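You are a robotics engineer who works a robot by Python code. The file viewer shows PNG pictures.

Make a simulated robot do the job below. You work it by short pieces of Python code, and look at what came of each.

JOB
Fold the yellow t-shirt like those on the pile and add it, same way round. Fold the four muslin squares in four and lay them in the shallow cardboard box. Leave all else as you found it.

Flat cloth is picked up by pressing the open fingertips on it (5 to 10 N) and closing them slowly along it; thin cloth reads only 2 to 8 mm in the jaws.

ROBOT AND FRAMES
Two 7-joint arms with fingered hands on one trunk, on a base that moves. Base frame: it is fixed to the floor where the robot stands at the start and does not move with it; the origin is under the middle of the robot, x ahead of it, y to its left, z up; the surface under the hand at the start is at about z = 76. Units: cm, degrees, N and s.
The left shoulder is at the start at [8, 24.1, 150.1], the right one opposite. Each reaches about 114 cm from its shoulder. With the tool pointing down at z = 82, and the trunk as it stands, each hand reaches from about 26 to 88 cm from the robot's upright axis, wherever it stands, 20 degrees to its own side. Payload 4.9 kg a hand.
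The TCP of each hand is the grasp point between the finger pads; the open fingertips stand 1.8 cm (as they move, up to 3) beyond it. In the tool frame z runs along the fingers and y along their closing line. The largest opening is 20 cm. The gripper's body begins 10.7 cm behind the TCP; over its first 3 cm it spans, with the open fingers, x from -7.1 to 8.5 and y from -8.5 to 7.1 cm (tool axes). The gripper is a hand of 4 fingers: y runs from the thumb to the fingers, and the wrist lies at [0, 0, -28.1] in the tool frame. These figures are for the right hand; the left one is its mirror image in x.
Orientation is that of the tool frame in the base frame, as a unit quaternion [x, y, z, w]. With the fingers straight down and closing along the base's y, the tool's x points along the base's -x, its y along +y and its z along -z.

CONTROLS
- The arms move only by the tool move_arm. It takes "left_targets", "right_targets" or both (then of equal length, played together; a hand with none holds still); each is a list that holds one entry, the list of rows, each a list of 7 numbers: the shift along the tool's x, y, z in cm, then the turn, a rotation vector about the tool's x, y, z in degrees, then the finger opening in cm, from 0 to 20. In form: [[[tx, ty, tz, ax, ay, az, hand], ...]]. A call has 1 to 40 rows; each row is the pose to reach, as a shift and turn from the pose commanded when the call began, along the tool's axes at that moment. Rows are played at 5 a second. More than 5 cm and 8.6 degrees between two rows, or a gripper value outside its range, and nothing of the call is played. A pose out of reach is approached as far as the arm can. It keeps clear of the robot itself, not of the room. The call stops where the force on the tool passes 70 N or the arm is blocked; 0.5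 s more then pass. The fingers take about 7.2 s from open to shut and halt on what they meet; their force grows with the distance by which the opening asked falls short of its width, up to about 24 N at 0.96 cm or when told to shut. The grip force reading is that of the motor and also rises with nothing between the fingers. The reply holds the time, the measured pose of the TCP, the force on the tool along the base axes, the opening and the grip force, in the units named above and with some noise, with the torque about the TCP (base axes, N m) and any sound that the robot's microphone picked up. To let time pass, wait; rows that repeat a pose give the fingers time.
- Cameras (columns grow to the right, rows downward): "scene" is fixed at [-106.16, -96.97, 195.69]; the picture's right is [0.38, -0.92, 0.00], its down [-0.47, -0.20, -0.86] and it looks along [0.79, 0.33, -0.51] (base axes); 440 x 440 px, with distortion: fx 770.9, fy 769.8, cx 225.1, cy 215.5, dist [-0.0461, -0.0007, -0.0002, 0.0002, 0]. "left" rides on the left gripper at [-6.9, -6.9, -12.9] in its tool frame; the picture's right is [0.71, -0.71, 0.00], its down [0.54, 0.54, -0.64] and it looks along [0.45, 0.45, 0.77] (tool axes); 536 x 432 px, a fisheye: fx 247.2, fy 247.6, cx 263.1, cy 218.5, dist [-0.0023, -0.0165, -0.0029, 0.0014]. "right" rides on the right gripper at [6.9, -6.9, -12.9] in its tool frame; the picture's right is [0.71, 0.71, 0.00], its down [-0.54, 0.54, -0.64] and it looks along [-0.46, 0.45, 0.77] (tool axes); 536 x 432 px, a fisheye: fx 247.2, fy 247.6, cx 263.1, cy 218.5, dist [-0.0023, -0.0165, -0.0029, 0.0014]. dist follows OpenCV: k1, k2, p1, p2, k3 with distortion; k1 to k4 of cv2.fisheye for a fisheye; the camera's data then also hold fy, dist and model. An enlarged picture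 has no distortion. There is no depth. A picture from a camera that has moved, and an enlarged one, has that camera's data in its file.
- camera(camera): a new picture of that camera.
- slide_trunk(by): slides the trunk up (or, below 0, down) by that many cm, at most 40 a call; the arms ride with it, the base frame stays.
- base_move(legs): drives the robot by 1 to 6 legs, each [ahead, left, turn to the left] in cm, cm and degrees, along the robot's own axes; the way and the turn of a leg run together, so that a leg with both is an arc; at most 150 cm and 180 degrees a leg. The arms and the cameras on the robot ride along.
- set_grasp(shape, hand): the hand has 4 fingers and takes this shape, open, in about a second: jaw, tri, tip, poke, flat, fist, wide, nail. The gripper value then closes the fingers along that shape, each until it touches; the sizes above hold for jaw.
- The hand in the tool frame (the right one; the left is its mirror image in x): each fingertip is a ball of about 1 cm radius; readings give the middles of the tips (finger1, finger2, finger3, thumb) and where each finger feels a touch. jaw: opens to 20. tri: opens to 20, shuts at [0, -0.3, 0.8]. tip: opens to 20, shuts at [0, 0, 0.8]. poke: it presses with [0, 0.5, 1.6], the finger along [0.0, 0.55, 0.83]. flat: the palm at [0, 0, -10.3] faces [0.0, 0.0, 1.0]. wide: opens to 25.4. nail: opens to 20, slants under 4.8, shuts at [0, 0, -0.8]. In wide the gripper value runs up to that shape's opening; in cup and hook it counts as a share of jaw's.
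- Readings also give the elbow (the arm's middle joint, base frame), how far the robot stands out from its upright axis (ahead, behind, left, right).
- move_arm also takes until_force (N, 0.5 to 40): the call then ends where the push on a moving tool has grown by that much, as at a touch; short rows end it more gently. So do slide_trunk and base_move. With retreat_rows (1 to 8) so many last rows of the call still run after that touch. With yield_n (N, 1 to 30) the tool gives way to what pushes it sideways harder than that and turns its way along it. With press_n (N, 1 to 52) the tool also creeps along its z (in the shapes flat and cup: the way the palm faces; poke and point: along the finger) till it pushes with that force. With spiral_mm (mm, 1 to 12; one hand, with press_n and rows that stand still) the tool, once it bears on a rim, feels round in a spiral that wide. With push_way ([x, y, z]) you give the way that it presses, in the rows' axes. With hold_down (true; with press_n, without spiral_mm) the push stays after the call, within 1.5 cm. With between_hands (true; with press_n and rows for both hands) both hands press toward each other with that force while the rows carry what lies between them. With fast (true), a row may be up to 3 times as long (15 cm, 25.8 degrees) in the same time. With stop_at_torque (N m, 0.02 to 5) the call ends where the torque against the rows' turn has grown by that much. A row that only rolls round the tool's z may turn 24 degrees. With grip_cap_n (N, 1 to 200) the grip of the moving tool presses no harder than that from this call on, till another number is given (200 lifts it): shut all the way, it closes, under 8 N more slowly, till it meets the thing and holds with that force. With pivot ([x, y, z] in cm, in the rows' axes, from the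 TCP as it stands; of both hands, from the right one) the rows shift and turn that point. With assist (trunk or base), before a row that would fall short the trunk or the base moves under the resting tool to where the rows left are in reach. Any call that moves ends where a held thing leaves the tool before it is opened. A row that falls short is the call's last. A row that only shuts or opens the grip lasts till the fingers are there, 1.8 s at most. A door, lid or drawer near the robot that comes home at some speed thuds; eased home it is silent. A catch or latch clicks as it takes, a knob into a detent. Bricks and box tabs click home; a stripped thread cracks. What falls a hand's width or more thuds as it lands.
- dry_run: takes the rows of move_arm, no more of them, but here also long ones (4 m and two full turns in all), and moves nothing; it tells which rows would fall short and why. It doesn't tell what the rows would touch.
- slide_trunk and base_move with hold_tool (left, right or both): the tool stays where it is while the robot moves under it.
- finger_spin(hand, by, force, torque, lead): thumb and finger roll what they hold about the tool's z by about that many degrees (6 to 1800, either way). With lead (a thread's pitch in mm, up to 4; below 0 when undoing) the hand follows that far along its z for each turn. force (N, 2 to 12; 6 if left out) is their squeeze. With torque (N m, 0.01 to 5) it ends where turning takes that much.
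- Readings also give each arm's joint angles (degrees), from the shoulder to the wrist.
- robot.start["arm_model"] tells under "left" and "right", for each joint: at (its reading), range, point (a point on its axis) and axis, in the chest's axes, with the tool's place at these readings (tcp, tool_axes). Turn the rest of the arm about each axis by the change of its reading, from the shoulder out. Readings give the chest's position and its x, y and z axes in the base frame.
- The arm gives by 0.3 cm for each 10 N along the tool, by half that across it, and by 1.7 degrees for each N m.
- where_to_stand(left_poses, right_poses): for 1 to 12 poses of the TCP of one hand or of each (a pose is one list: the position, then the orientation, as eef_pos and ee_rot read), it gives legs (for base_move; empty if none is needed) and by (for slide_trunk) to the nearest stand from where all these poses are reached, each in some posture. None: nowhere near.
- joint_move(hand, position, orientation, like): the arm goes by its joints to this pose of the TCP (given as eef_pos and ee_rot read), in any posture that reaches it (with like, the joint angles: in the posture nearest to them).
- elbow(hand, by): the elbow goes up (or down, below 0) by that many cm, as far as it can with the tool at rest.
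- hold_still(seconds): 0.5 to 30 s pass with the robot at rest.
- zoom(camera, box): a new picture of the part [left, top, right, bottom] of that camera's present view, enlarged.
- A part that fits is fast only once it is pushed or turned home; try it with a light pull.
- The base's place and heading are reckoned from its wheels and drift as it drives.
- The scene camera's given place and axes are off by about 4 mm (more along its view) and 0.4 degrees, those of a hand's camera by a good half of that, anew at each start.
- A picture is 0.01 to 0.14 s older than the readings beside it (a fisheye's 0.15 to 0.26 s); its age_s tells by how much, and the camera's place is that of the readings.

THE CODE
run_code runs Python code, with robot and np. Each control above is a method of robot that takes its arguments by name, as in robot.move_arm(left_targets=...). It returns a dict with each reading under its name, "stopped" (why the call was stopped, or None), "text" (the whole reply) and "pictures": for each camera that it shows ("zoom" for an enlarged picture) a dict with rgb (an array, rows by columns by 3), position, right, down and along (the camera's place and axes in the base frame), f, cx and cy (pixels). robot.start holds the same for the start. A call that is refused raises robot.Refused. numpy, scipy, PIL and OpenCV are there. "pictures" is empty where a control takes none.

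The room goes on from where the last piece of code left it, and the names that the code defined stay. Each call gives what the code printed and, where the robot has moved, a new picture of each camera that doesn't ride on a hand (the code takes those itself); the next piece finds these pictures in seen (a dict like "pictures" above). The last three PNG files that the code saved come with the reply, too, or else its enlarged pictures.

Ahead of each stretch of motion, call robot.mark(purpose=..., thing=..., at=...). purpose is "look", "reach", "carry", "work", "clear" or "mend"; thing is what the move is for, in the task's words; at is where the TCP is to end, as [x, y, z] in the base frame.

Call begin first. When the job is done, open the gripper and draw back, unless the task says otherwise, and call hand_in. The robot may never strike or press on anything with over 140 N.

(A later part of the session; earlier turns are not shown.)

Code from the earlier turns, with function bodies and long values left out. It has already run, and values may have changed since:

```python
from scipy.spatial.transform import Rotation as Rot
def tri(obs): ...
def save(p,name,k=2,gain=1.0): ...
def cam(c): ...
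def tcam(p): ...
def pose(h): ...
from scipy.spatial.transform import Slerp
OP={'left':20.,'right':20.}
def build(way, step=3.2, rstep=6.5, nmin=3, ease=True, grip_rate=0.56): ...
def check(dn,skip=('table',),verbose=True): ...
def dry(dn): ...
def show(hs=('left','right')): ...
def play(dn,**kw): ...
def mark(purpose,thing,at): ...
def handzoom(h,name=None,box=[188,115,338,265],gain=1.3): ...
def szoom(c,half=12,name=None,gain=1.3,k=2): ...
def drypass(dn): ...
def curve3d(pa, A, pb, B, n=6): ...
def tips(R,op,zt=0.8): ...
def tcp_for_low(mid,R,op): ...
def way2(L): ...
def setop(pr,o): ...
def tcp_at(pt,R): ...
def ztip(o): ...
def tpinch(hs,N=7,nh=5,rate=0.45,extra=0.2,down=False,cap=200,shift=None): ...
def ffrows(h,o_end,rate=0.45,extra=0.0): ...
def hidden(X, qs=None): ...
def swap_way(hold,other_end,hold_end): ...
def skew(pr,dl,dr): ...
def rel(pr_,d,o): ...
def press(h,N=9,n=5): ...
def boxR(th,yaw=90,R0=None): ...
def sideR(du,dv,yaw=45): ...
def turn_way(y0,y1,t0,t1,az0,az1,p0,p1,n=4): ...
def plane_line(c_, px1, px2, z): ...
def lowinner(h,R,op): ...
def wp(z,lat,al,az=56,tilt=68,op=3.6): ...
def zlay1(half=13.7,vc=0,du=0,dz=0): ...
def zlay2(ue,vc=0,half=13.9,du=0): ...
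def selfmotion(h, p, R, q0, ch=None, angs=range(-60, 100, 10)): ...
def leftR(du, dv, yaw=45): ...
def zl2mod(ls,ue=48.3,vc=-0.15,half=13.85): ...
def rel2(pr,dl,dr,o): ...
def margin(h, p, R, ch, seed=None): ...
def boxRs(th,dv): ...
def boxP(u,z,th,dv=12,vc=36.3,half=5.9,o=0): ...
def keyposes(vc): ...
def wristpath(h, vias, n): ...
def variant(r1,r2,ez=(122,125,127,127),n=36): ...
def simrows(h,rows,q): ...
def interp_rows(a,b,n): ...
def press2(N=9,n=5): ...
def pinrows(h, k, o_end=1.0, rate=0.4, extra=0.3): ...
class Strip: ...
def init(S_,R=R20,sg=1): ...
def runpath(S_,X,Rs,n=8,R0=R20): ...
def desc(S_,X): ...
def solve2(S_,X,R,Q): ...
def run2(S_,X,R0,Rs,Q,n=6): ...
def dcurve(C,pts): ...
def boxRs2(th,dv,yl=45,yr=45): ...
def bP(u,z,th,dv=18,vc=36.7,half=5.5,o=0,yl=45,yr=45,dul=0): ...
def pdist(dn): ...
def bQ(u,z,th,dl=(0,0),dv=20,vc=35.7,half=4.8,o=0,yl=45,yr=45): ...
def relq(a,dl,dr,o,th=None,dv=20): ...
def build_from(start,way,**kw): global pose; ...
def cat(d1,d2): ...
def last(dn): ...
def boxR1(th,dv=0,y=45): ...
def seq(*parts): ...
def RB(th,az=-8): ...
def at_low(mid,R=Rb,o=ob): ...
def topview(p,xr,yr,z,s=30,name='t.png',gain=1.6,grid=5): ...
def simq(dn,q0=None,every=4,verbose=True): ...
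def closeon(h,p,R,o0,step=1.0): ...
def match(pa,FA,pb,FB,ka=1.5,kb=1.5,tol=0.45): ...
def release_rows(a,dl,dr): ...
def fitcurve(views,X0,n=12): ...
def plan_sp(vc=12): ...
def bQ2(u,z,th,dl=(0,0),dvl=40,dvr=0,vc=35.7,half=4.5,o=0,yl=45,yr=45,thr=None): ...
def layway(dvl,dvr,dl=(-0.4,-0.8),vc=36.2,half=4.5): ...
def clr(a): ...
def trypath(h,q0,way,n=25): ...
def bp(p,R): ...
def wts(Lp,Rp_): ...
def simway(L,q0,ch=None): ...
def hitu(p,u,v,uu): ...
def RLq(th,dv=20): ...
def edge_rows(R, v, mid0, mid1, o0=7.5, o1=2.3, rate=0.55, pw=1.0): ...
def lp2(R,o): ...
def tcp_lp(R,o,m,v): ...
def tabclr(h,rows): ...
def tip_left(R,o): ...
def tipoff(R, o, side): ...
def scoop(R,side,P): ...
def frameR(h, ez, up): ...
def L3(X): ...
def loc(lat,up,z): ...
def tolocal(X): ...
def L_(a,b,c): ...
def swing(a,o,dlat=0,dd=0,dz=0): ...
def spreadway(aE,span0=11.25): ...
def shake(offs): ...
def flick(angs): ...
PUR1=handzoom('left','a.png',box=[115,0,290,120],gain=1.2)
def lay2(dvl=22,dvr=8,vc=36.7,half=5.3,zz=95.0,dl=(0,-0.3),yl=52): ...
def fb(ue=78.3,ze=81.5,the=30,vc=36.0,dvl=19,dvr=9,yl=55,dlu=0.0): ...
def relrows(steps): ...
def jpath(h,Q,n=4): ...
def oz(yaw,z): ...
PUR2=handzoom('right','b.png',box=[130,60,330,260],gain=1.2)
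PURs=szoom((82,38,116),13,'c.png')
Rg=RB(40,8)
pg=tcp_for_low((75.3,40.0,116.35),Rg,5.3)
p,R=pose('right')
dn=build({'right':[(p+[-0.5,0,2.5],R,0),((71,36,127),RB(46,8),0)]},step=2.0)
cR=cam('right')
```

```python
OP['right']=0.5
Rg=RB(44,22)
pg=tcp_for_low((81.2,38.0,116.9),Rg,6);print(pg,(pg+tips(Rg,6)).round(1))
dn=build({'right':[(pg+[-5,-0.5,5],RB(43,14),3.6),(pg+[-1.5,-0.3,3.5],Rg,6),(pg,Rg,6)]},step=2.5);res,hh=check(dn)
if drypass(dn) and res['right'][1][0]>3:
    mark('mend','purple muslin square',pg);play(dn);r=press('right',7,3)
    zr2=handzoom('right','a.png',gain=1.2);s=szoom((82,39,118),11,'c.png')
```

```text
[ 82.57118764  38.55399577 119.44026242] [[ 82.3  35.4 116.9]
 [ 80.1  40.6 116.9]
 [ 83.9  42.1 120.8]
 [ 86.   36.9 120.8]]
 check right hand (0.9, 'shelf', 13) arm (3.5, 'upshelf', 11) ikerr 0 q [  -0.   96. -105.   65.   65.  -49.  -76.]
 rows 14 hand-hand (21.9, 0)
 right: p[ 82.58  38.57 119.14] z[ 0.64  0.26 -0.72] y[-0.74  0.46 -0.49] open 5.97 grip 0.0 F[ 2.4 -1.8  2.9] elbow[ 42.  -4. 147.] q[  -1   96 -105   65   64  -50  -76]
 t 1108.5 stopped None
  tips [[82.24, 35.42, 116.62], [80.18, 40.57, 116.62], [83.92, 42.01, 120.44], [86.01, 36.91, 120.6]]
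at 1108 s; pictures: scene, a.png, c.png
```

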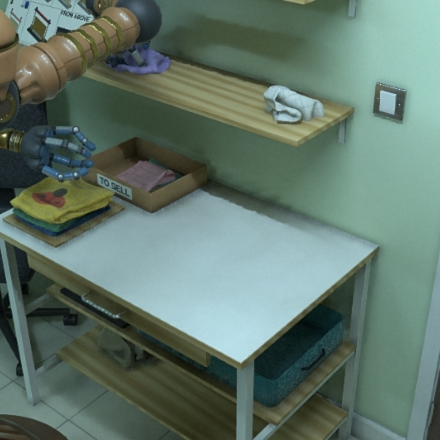

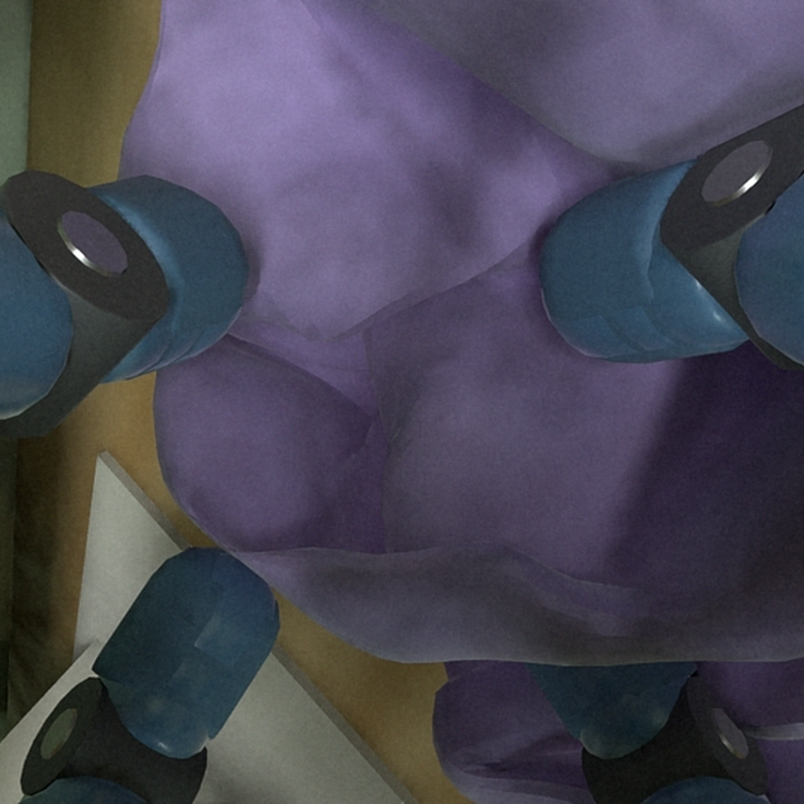

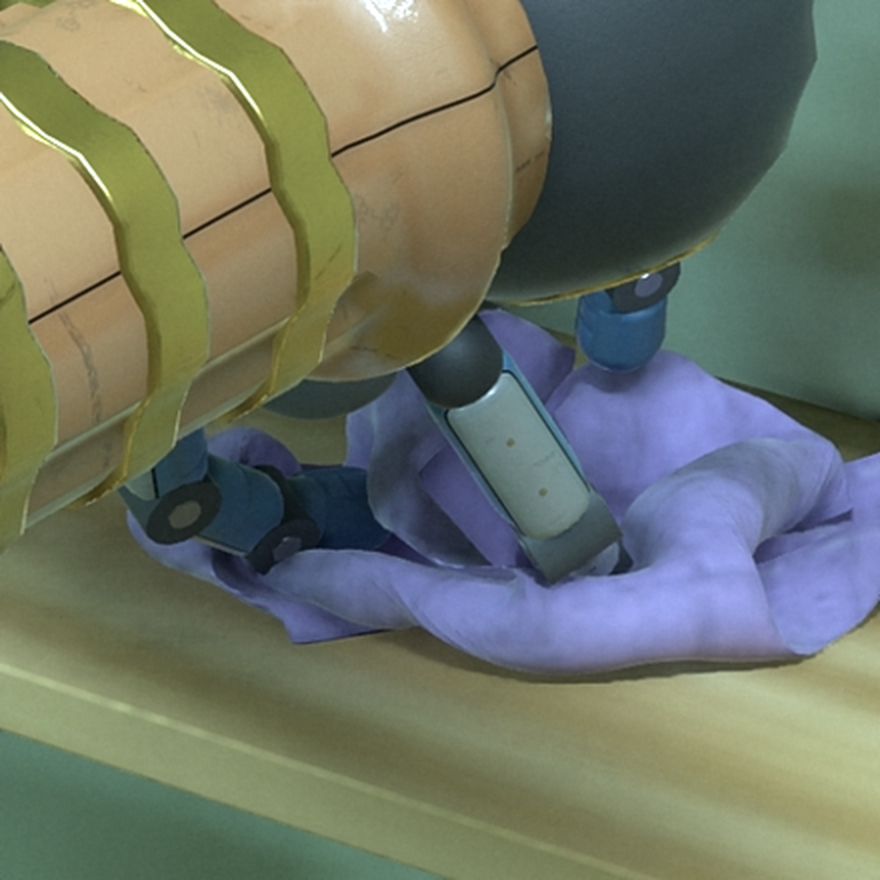

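```python
p,R=pose('right');rows=ffrows('right',1.3,0.55);rows+=[(rows[-1][0],R,0.6),(rows[-1][0],R,0),(rows[-1][0],R,0)]
mark('reach','purple muslin square',rows[-1][0]);play({'right':rows});show(['right']);zr3=handzoom('right','b.png',gain=1.2)
p,R=pose('right')
dn=build({'right':[(p+[-1.5,-0.6,2.6],R,0),((73,34,126),RB(50,18),0)]},step=2.2);res,hh=check(dn)
if drypass(dn) and res['right'][1][0]>3:
    mark('carry','purple muslin square',dn['right'][-1][0]);play(dn);show(['right'])
    zr3=handzoom('right','a.png',gain=1.2);s=szoom((77,37,121),14,'c.png')
```

```text
right: p[ 81.44  38.09 117.94] z[ 0.64  0.26 -0.72] y[-0.74  0.46 -0.49] open 1.47 grip 23.7 F[ 3.  -2.8  4.2] elbow[ 43.  -5. 146.] q[   1   96 -105   69   62  -50  -73]
 t 1111.3 stopped None
 check right hand (2.1, 'shelf', 0) arm (5.6, 'upshelf', 1) ikerr 0 q [  11.  104. -103.   94.   52.  -60.  -52.]
 rows 8 hand-hand (22.4, 7)
 right: p[ 72.94  34.   126.01] z[ 0.73  0.24 -0.64] y[-0.65  0.53 -0.54] open 1.47 grip 23.8 F[ 1.8 -3.1  2.5] elbow[ 41. -12. 153.] q[  10  104 -103   94   52  -60  -51]
 t 1113.3 stopped None
at 1114 s; pictures: scene, b.png, a.png, c.png
```

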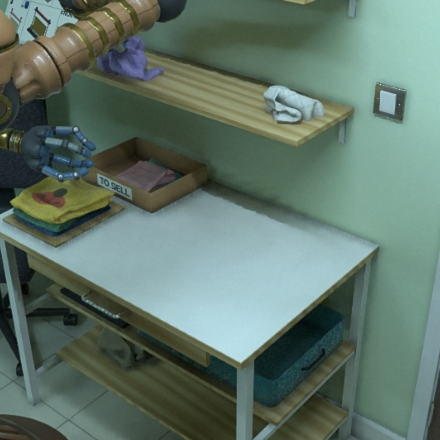

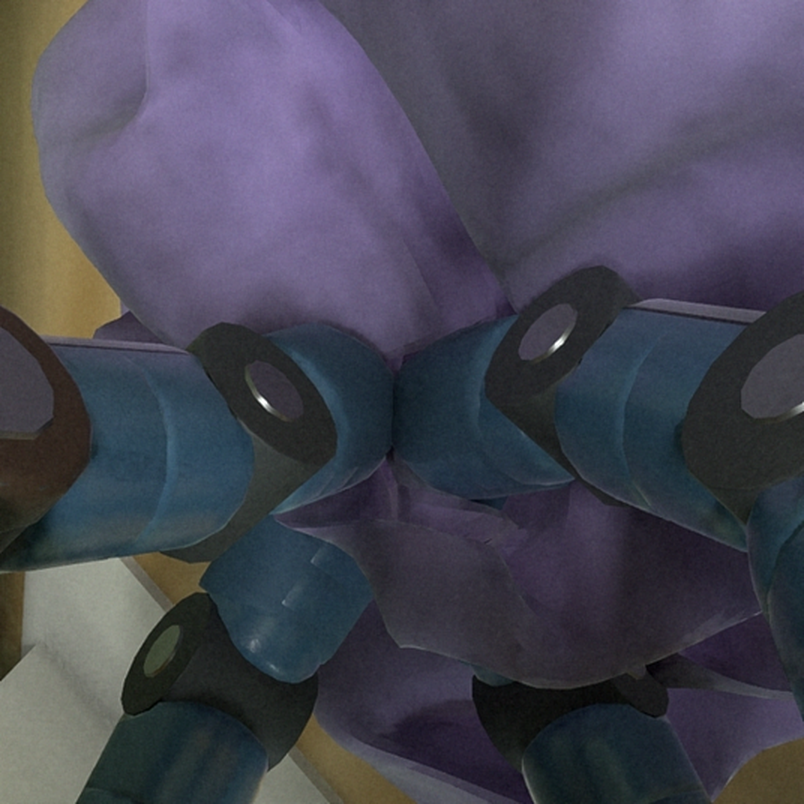

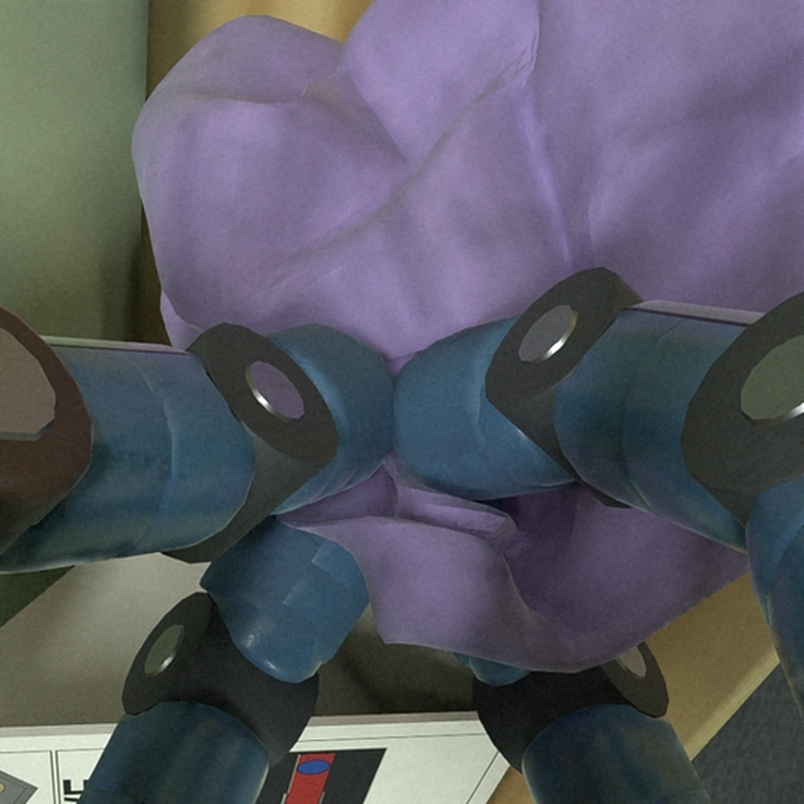

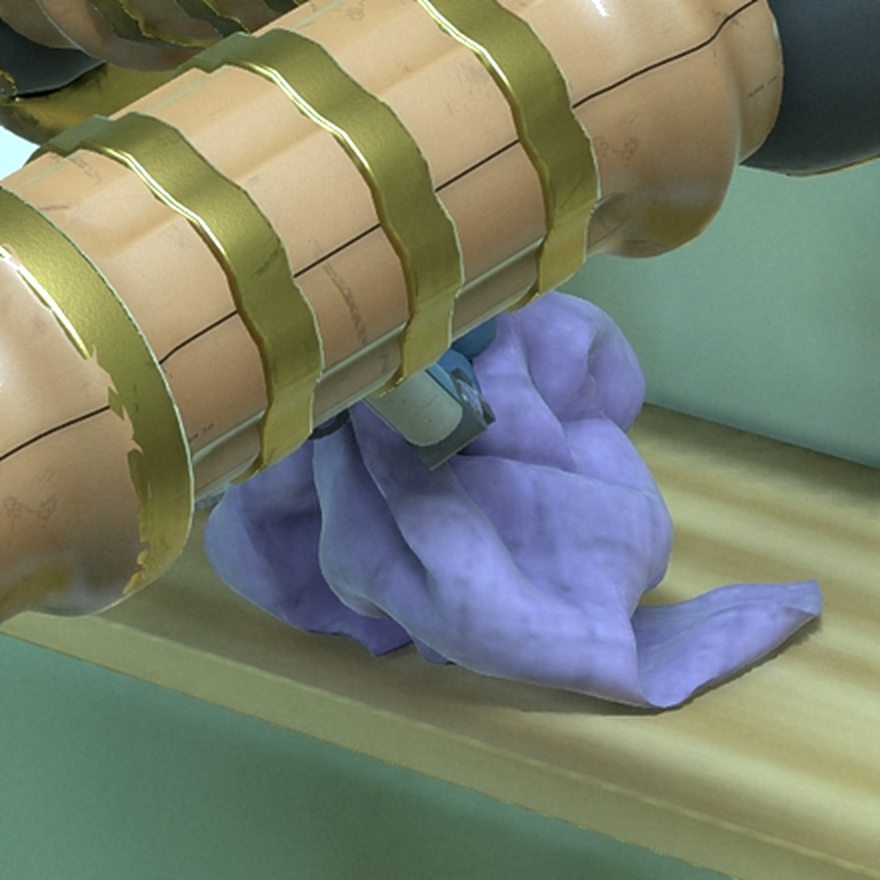

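```python
dn=build({'right':[((67,22,130),RB(56,18),0),((58,9,128),RB(58,18),0),((53,2,122),RB(55,18),0)]},step=3.2);res,hh=check(dn)
if drypass(dn) and res['right'][1][0]>3:
    mark('carry','purple muslin square',dn['right'][-1][0]);play(dn);show()
    s=szoom((55,3,106),20,'c.png');cL=cam('left');save(cL,'a.png',1.6,1.2);cR=cam('right');save(cR,'b.png',1.6,1.2)
```

```text
check right hand (6.8, 'upshelf', 1) arm (14.4, 'upshelf', 0) ikerr 0 q [  59.  105. -106.  146.   25.  -60.  -39.]
 rows 15 hand-hand (22.4, 0)
 left: p[50.15 26.86 99.96] z[ 0.5  -0.84 -0.2 ] y[-0.72 -0.27 -0.63] open 4.8 grip 0.1 F[-1.3  3.5  1. ] elbow[ 20.  78. 133.] q[  64   81 -138  114 -110  -26   38]
 right: p[ 52.96   1.97 122.  ] z[ 0.78  0.25 -0.57] y[-0.6   0.55 -0.58] open 1.47 grip 23.9 F[ 2.2 -3.3  2.2] elbow[ 24. -44. 151.] q[  59  102 -104  146   26  -63  -42]
 t 1117.9 stopped None
at 1118 s; pictures: scene, c.png, a.png, b.png
```

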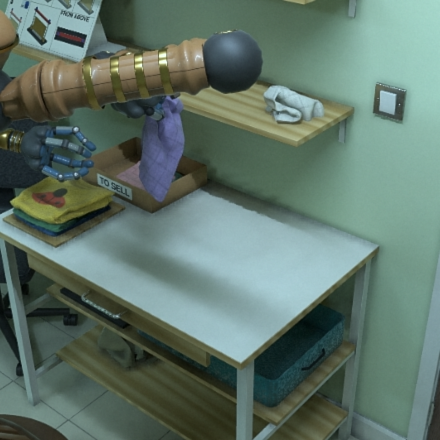

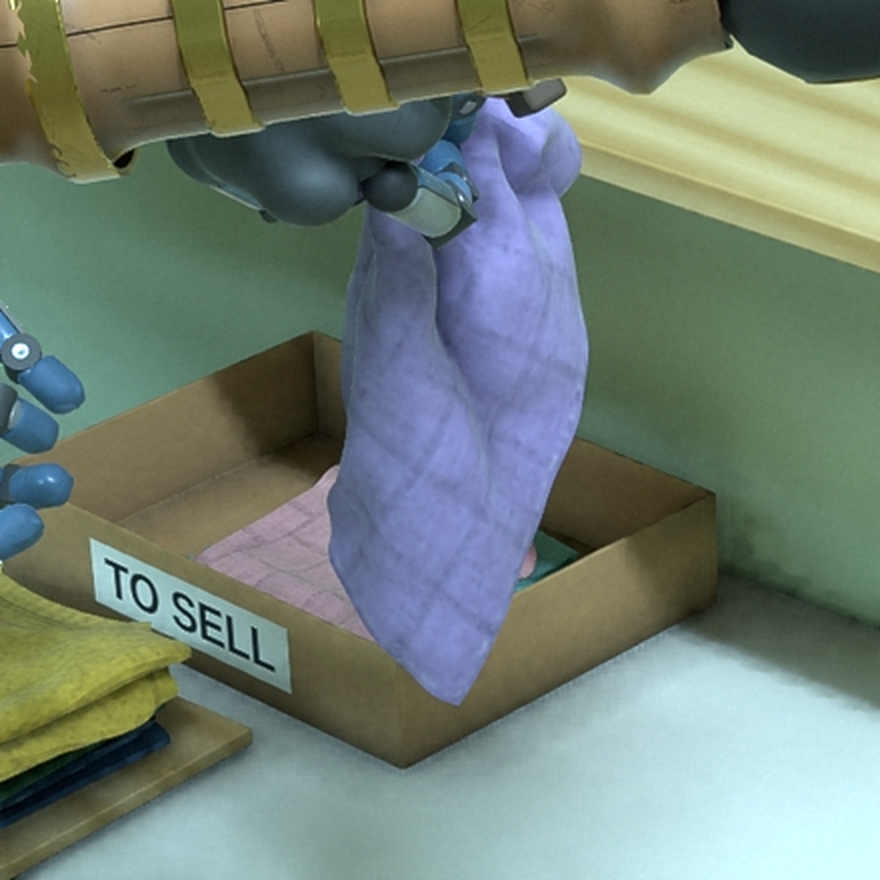

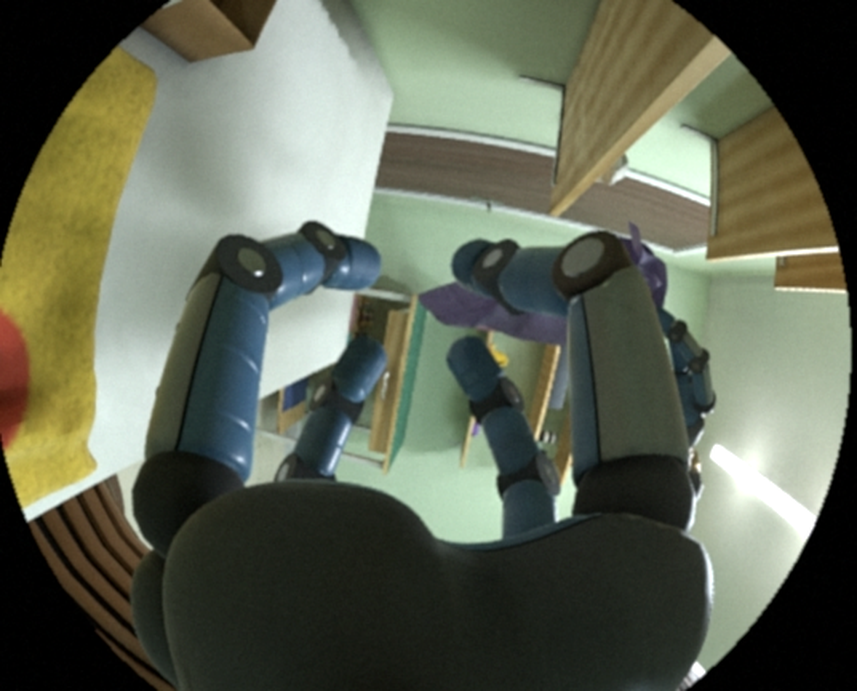

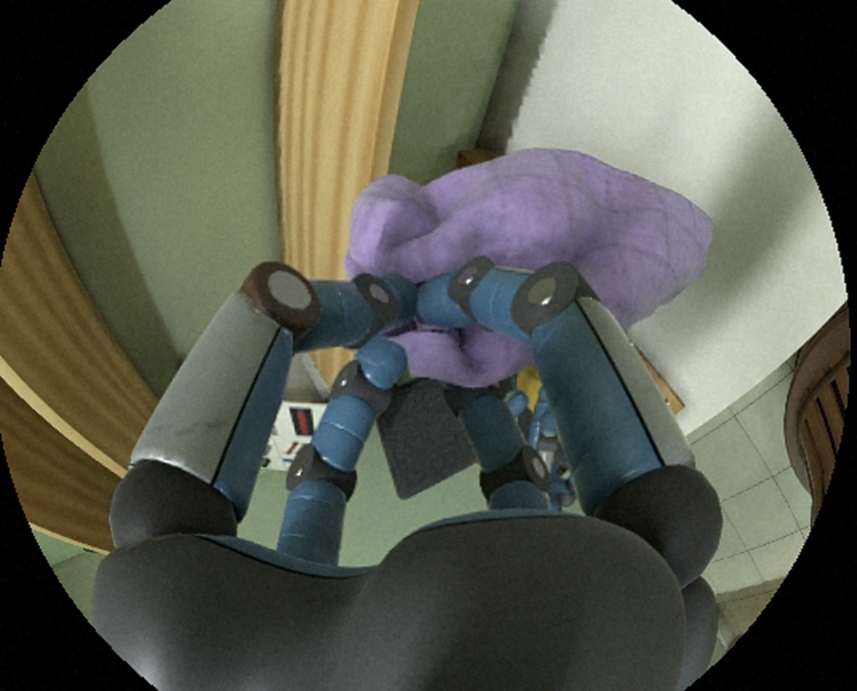

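```python
zl2=handzoom('left','a.png',box=[240,130,380,270],gain=1.5)
s2=szoom((54,0,100),8,'b.png')
zr2=handzoom('right','c.png',box=[340,80,470,210],gain=1.3)
print(tri([(s,457/2,705/2),(tcam(cL),418/1.6,296/1.6),(tcam(cR),712/1.6,232/1.6)]))
```

```text
(array([50.35, -0.78, 95.75]), [0.54, 0.22, 0.72])
at 1118 s; pictures: a.png, b.png, c.png
```

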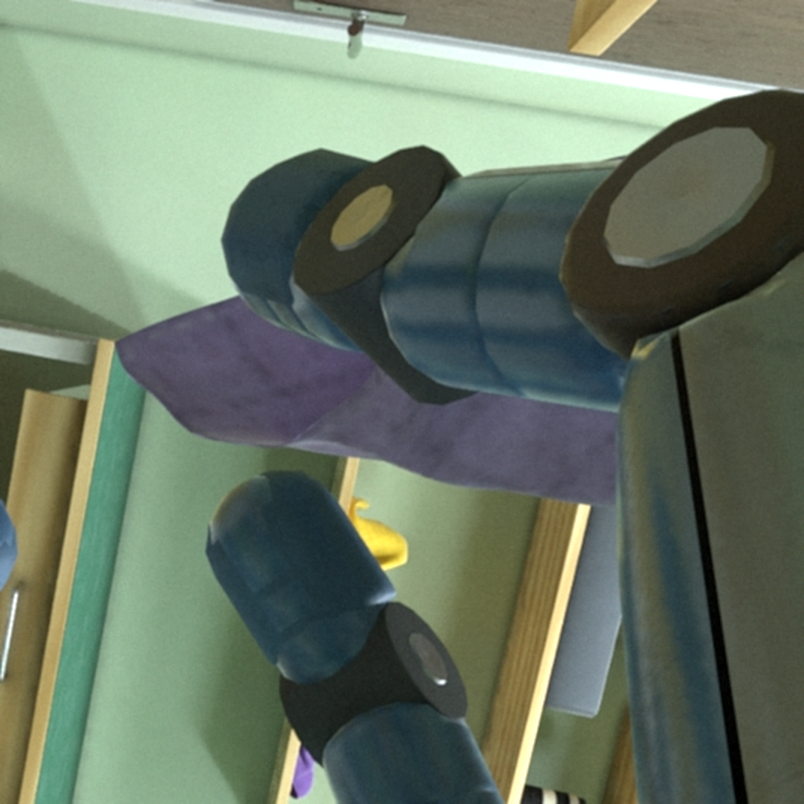

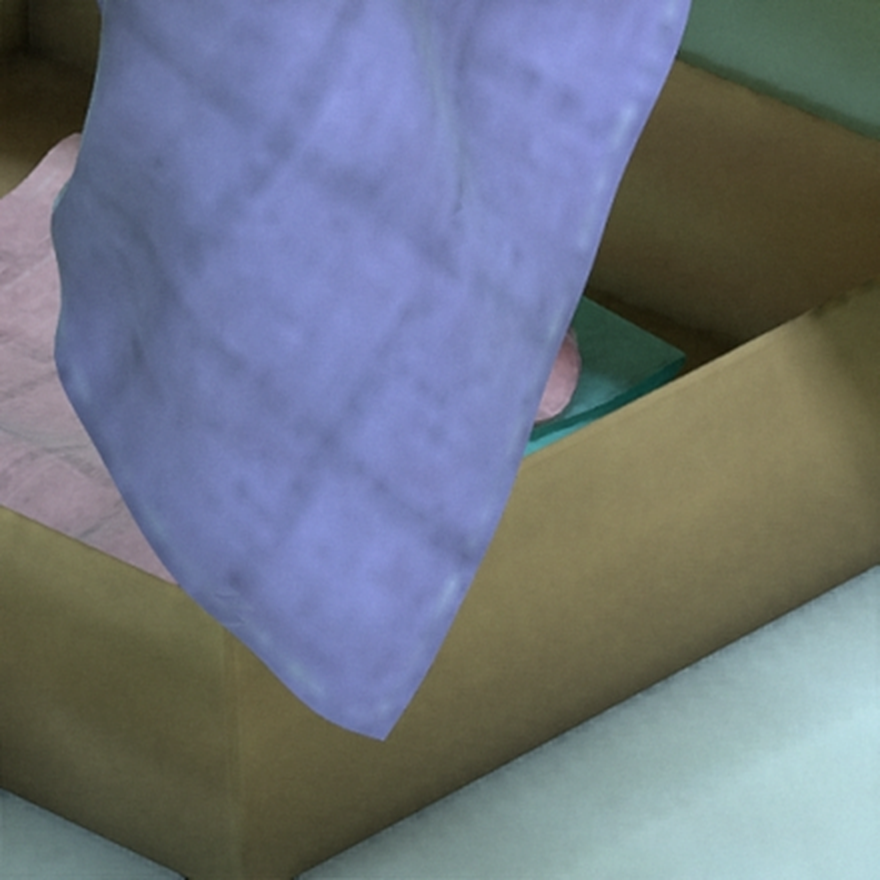

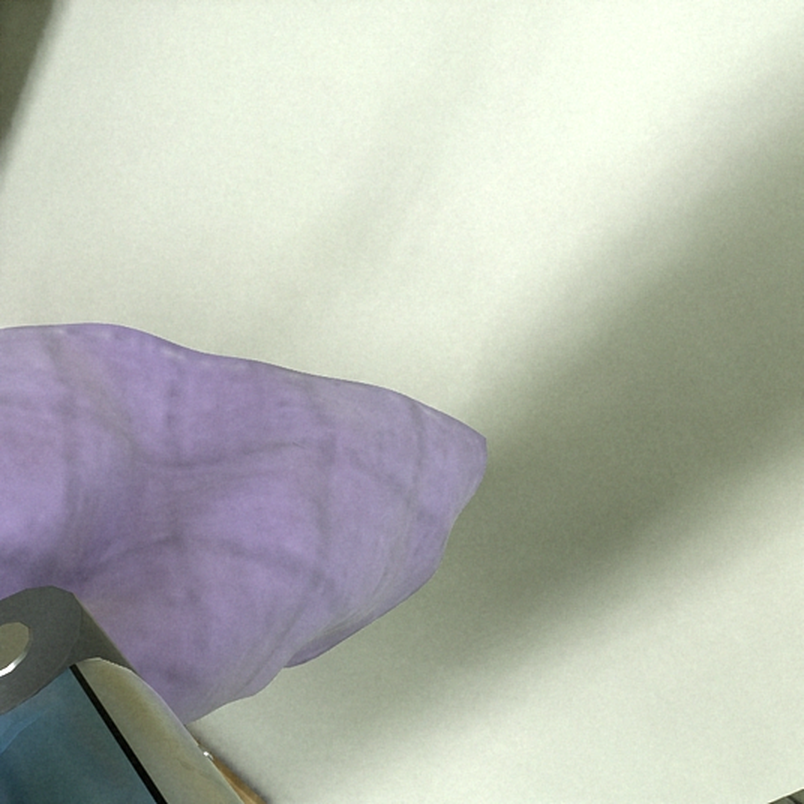

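```python
print('tip',tri([(s2,385/2,740/2),(zl2,116/1.5,345/1.5),(zr2,486/1.5,440/1.5)]),tri([(zl2,116/1.5,345/1.5),(zr2,486/1.5,440/1.5)]))
print('left edge');curve3d(s2,np.array([(385,740),(315,708),(180,585),(58,372)])/2,zl2,np.array([(116,345),(125,370),(190,430),(290,446),(380,460)])/1.5,6)
print('right edge');curve3d(s2,np.array([(385,740),(490,535),(540,400)])/2,zl2,np.array([(116,345),(180,315),(238,296)])/1.5,5)
print('grid',tri([(s2,328/2,445/2),(zr2,418/1.5,495/1.5)]))
```

```text
tip (array([50.5 , -1.3 , 95.79]), [0.16, 0.03, 0.16]) (array([50.44, -1.19, 95.77]), [0.06, 0.06])
left edge
[192. 370.] 33 (array([48.79, -3.18, 97.27]), [0.01, 0.01])
[149. 346.] 28 (array([49.16, -0.7 , 97.21]), [0.01, 0.01])
[111. 312.] 48 (array([48.49,  0.42, 98.51]), [0.01, 0.01])
[ 79. 274.] 65 (array([48.34,  1.77, 99.68]), [0.01, 0.01])
[ 54. 230.] 84 (array([ 48.48,   3.05, 100.97]), [0.01, 0.01])
[ 29. 186.] 104 (array([ 48.64,   4.35, 102.25]), [0.01, 0.01])
right edge
[192. 370.] 4 (array([50.57, -1.45, 95.85]), [0.01, 0.01])
[214. 328.] 59 (array([51.54, -1.67, 97.23]), [0.01, 0.01])
[235. 287.] 115 (array([52.41, -2.  , 98.68]), [0.01, 0.01])
[254. 244.] 149 (array([53.1 , -2.15, 99.86]), [0.32, 0.32])
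[270. 200.] 149 (array([ 53.61,  -2.07, 100.53]), [1.16, 1.16])
grid (array([ 49.73,  -1.19, 102.15]), [0.02, 0.02])
at 1118 s; pictures: none, as the robot has not moved
```

```python
def ezd(az,tilt): return np.array([np.sin(np.radians(tilt))*np.cos(np.radians(az)),np.sin(np.radians(tilt))*np.sin(np.radians(az)),-np.cos(np.radians(tilt))])
pr,Rr=pose('right');pl,Rl=pose('left')
for dz in (0,8):
  for tilt in (95,110,120):
    ez=ezd(-36,tilt);R=frameR('left',ez,(0,0,1));X=np.array([50.3,-1.1,98.2+dz])+[0.4*dz,0.2*dz,0]
    pre=X-0.7*ez-7*ez
    mid=Slerp([0,1],Rot.concatenate([Rl,R]))(0.55)
    dn=build({'left':[((pl+pre)/2+[-3,1,0],mid,4.5),(pre,R,4.5),(X-0.7*ez,R,4.5)],'right':[(pr+[0.2*dz,0.1*dz,dz/2],Rr,0),(pr+[0.4*dz,0.2*dz,dz],Rr,0),(pr+[0.4*dz,0.2*dz,dz],Rr,0)]},step=3.2)
    print(dz,tilt,np.degrees((R*Rl.inv()).magnitude()).round());check(dn,skip=());print(dry(dn)[:200].split('\n')[0])
```

```text
0 95 91.0
 check left hand (3.2, 'pile', 9) arm (14.2, 'pile', 6) ikerr 0 q [  59.   26. -124.  102.  -83.  -32.   58.]
 check right hand (16.2, 'shelf', 0) arm (35.7, 'upshelf', 0) ikerr 0 q [  60.  101. -104.  145.   26.  -62.  -43.]
 rows 19 hand-hand (16.6, 18)
every row is in reach
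0 110 91.0
 check left hand (1.1, 'pile', 8) arm (8.9, 'table', 17) ikerr 0 q [  41.   31. -120.   89. -104.  -53.   86.]
 check right hand (16.2, 'shelf', 0) arm (35.7, 'upshelf', 0) ikerr 0 q [  60.  101. -104.  145.   26.  -62.  -43.]
 rows 19 hand-hand (18.1, 18)
every row is in reach
0 120 92.0
 check left hand (0.1, 'pile', 8) arm (3.7, 'table', 16) ikerr 0 q [  30.   32. -116.   77. -111.  -66.   96.]
 check right hand (16.2, 'shelf', 0) arm (35.7, 'upshelf', 0) ikerr 0 q [  60.  101. -104.  145.   26.  -62.  -43.]
 rows 19 hand-hand (18.7, 18)
every row is in reach
8 95 91.0
 check left hand (7.4, 'pile', 9) arm (15.8, 'pile', 3) ikerr 0 q [  54.   31. -116.  111.  -63.  -32.   43.]
 check right hand (15.8, 'upshelf', 15) arm (31.7, 'upshelf', 15) ikerr 0 q [ 59. 110. -94. 141.  41. -57. -45.]
 rows 19 hand-hand (16.6, 18)
every row is in reach
8 110 91.0
 check left hand (4.7, 'pile', 9) arm (10.9, 'pile', 11) ikerr 0 q [  44.   36. -117.   99.  -95.  -47.   78.]
 check right hand (15.8, 'upshelf', 15) arm (31.7, 'upshelf', 15) ikerr 0 q [ 59. 110. -94. 141.  41. -57. -45.]
 rows 19 hand-hand (18.1, 18)
every row is in reach
8 120 92.0
 check left hand (3.5, 'pile', 8) arm (6.9, 'pile', 11) ikerr 0 q [  35.   38. -116.   89. -105.  -60.   90.]
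 check right hand (15.8, 'upshelf', 15) arm (31.7, 'upshelf', 15) ikerr 0 q [ 59. 110. -94. 141.  41. -57. -45.]
 rows 19 hand-hand (18.7, 18)
every row is in reach
at 1118 s; pictures: scene
```

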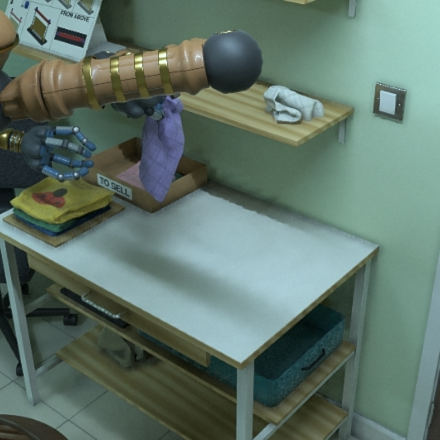

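```python
ez=ezd(-46,110);RA=frameR('left',ez,(0,0,1));X=np.array([50.3,-1.1,98.2])
pre=X-0.6*ez-4.0*ez-[0,0,2.5]
mid=Slerp([0,1],Rot.concatenate([Rl,RA]))(0.45)
dn=build({'left':[((46.5,13,98),mid,4.8),(pre,RA,4.8)]},step=3.2);res,hh=check(dn,skip=())
if drypass(dn) and res['left'][0][0]>2:
    mark('reach','purple muslin square',X);play(dn);show(['left'])
    zl2=handzoom('left','a.png',box=[150,80,380,310],gain=1.5);s2=szoom((52,0,98),8,'b.png');zr2=handzoom('right','c.png',box=[340,80,470,210],gain=1.3)
```

```text
check left hand (2.3, 'table', 15) arm (5.2, 'table', 15) ikerr 0 q [  38.   41. -130.   86. -106.  -59.   99.]
 rows 16 hand-hand (18.7, 8)
 left: p[47.27  2.02 94.19] z[ 0.65 -0.68  0.34] y[-0.68 -0.32  0.66] open 4.77 grip 0.1 F[-2.   3.5  1.5] elbow[ 21.  55. 108.] q[  39   42 -131   86 -106  -60   99]
 t 1122.6 stopped None
at 1123 s; pictures: scene, a.png, b.png, c.png
```

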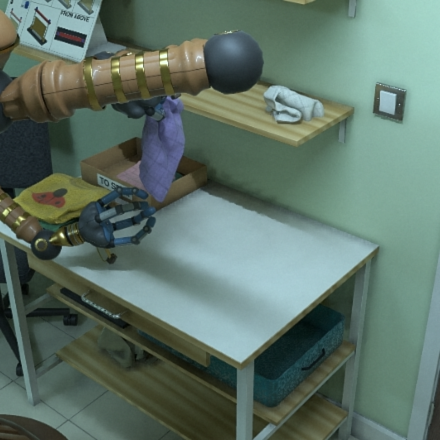

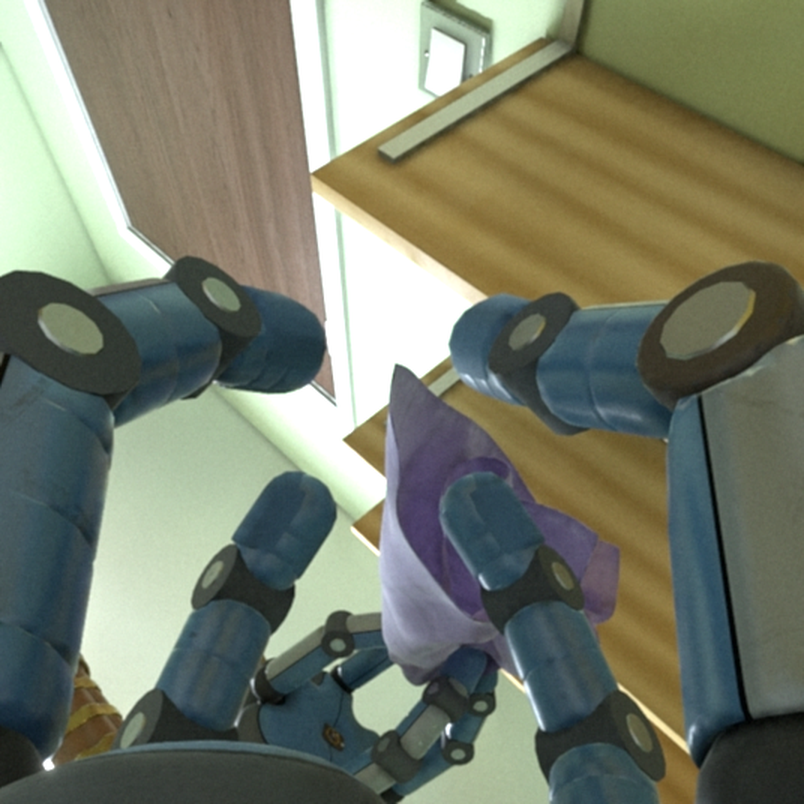

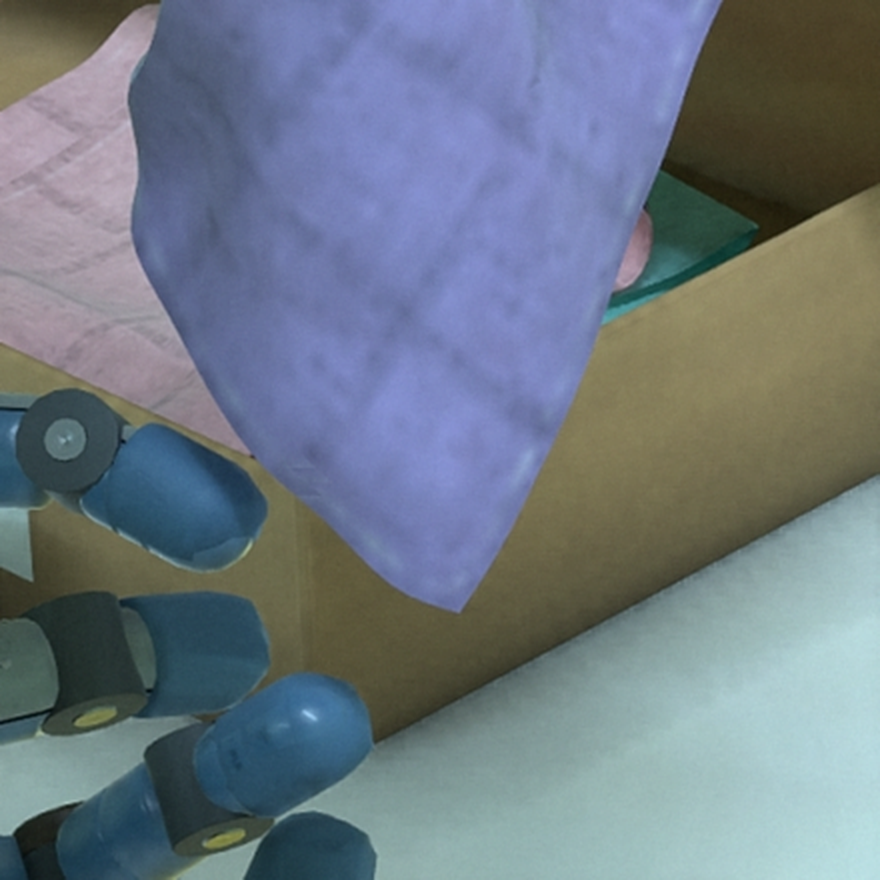

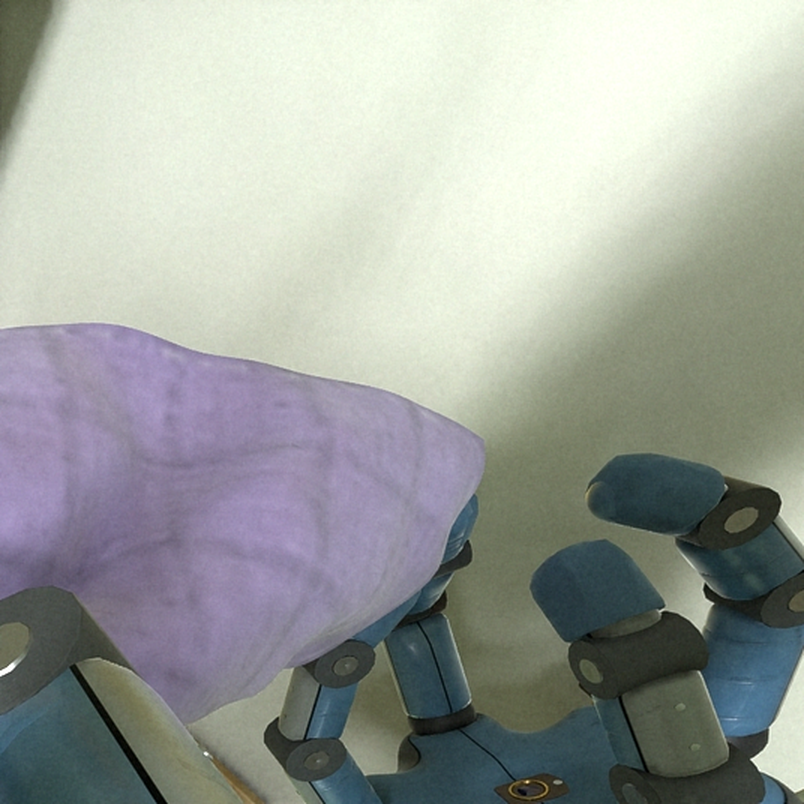

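```python
T,e=tri([(s2,460/2,612/2),(zl2,397/1.5,365/1.5),(zr2,485/1.5,440/1.5)]);print(T,e,tri([(zl2,397/1.5,365/1.5),(zr2,485/1.5,440/1.5)]))
X=T+[-0.1,0.1,2.6]
dn=build({'left':[(X-0.6*ez-[0,0,0.9],RA,4.8)]},step=1.6,nmin=4);res,hh=check(dn,skip=())
mark('reach','purple muslin square',X);play(dn)
zl2=handzoom('left','a.png',box=[150,80,380,310],gain=1.5);s2=szoom((52,0,98),8,'b.png')
```

```text
[50.49 -1.33 95.93] [0.21, 0.19, 0.08] (array([50.43, -1.25, 95.98]), [0.09, 0.09])
 check left hand (2.8, 'table', 0) arm (5.5, 'table', 0) ikerr 0 q [  35.   42. -124.   87. -104.  -55.   97.]
 rows 6 hand-hand (18.8, 5)
at 1124 s; pictures: scene, a.png, b.png
```

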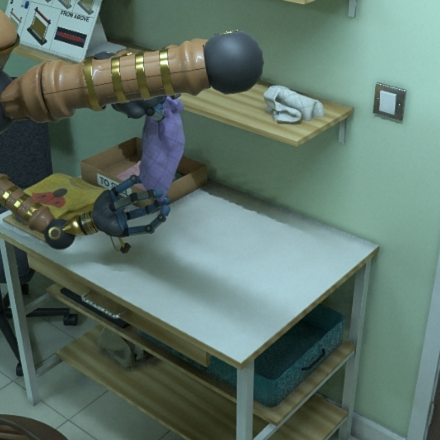

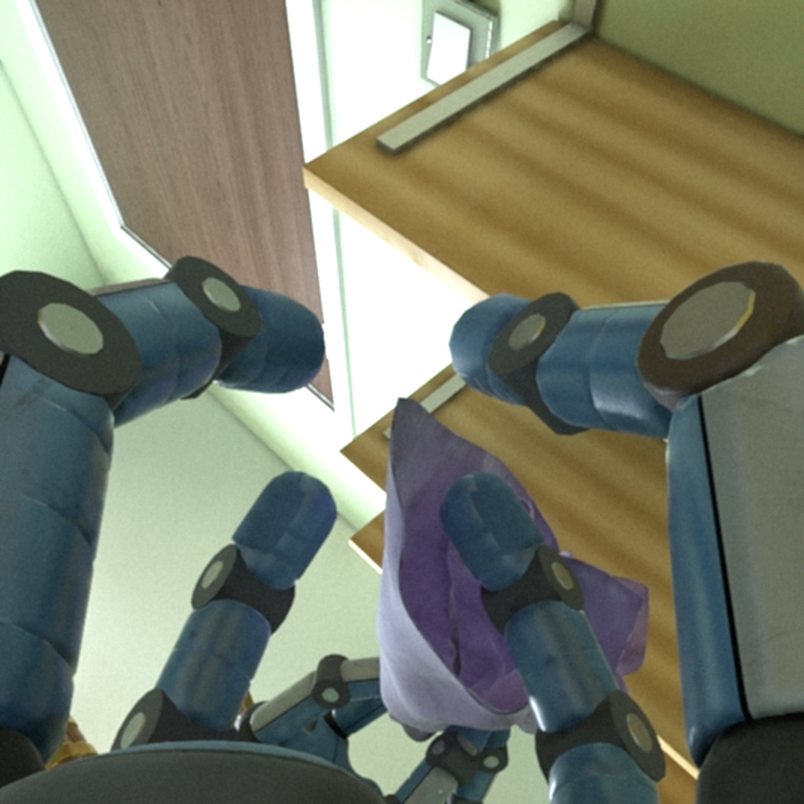

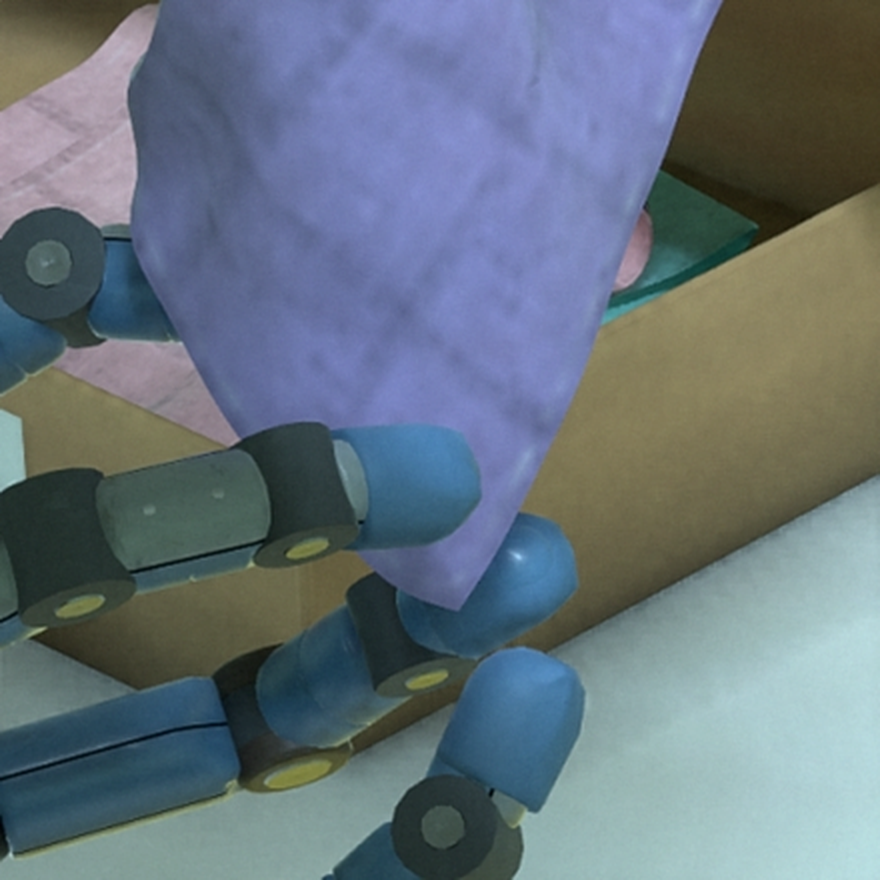

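```python
def closing(h,p1,R,o0=None,n0=4):
    p0,_=pose(h);o0=OP[h] if o0 is None else o0
    oo=list(np.arange(o0-0.55,0.9,-0.55))+[0.4,0,0]
    return {h:[(p0+(np.array(p1)-p0)*min(1,(i+1)/n0),R,float(o)) for i,o in enumerate(oo)]}
dn=closing('left',X-0.5*ez+[0.1,0.1,0],RA);play(dn);show()
zl2=handzoom('left','a.png',gain=1.5);s2=szoom((52,0,98),8,'b.png')
```

```text
left: p[50.18 -0.75 98.38] z[ 0.66 -0.67  0.35] y[-0.68 -0.32  0.66] open 1.92 grip 23.7 F[-1.4  4.8  1.4] elbow[ 23.  54. 108.] q[  36   42 -125   89 -103  -55   96]
 right: p[ 52.98   1.82 121.99] z[ 0.78  0.25 -0.57] y[-0.6   0.55 -0.58] open 1.47 grip 23.8 F[ 2.7 -2.3  1.9] elbow[ 24. -44. 151.] q[  59  102 -104  146   26  -63  -42]
 t 1127.1 stopped None
at 1127 s; pictures: scene, a.png, b.png
```

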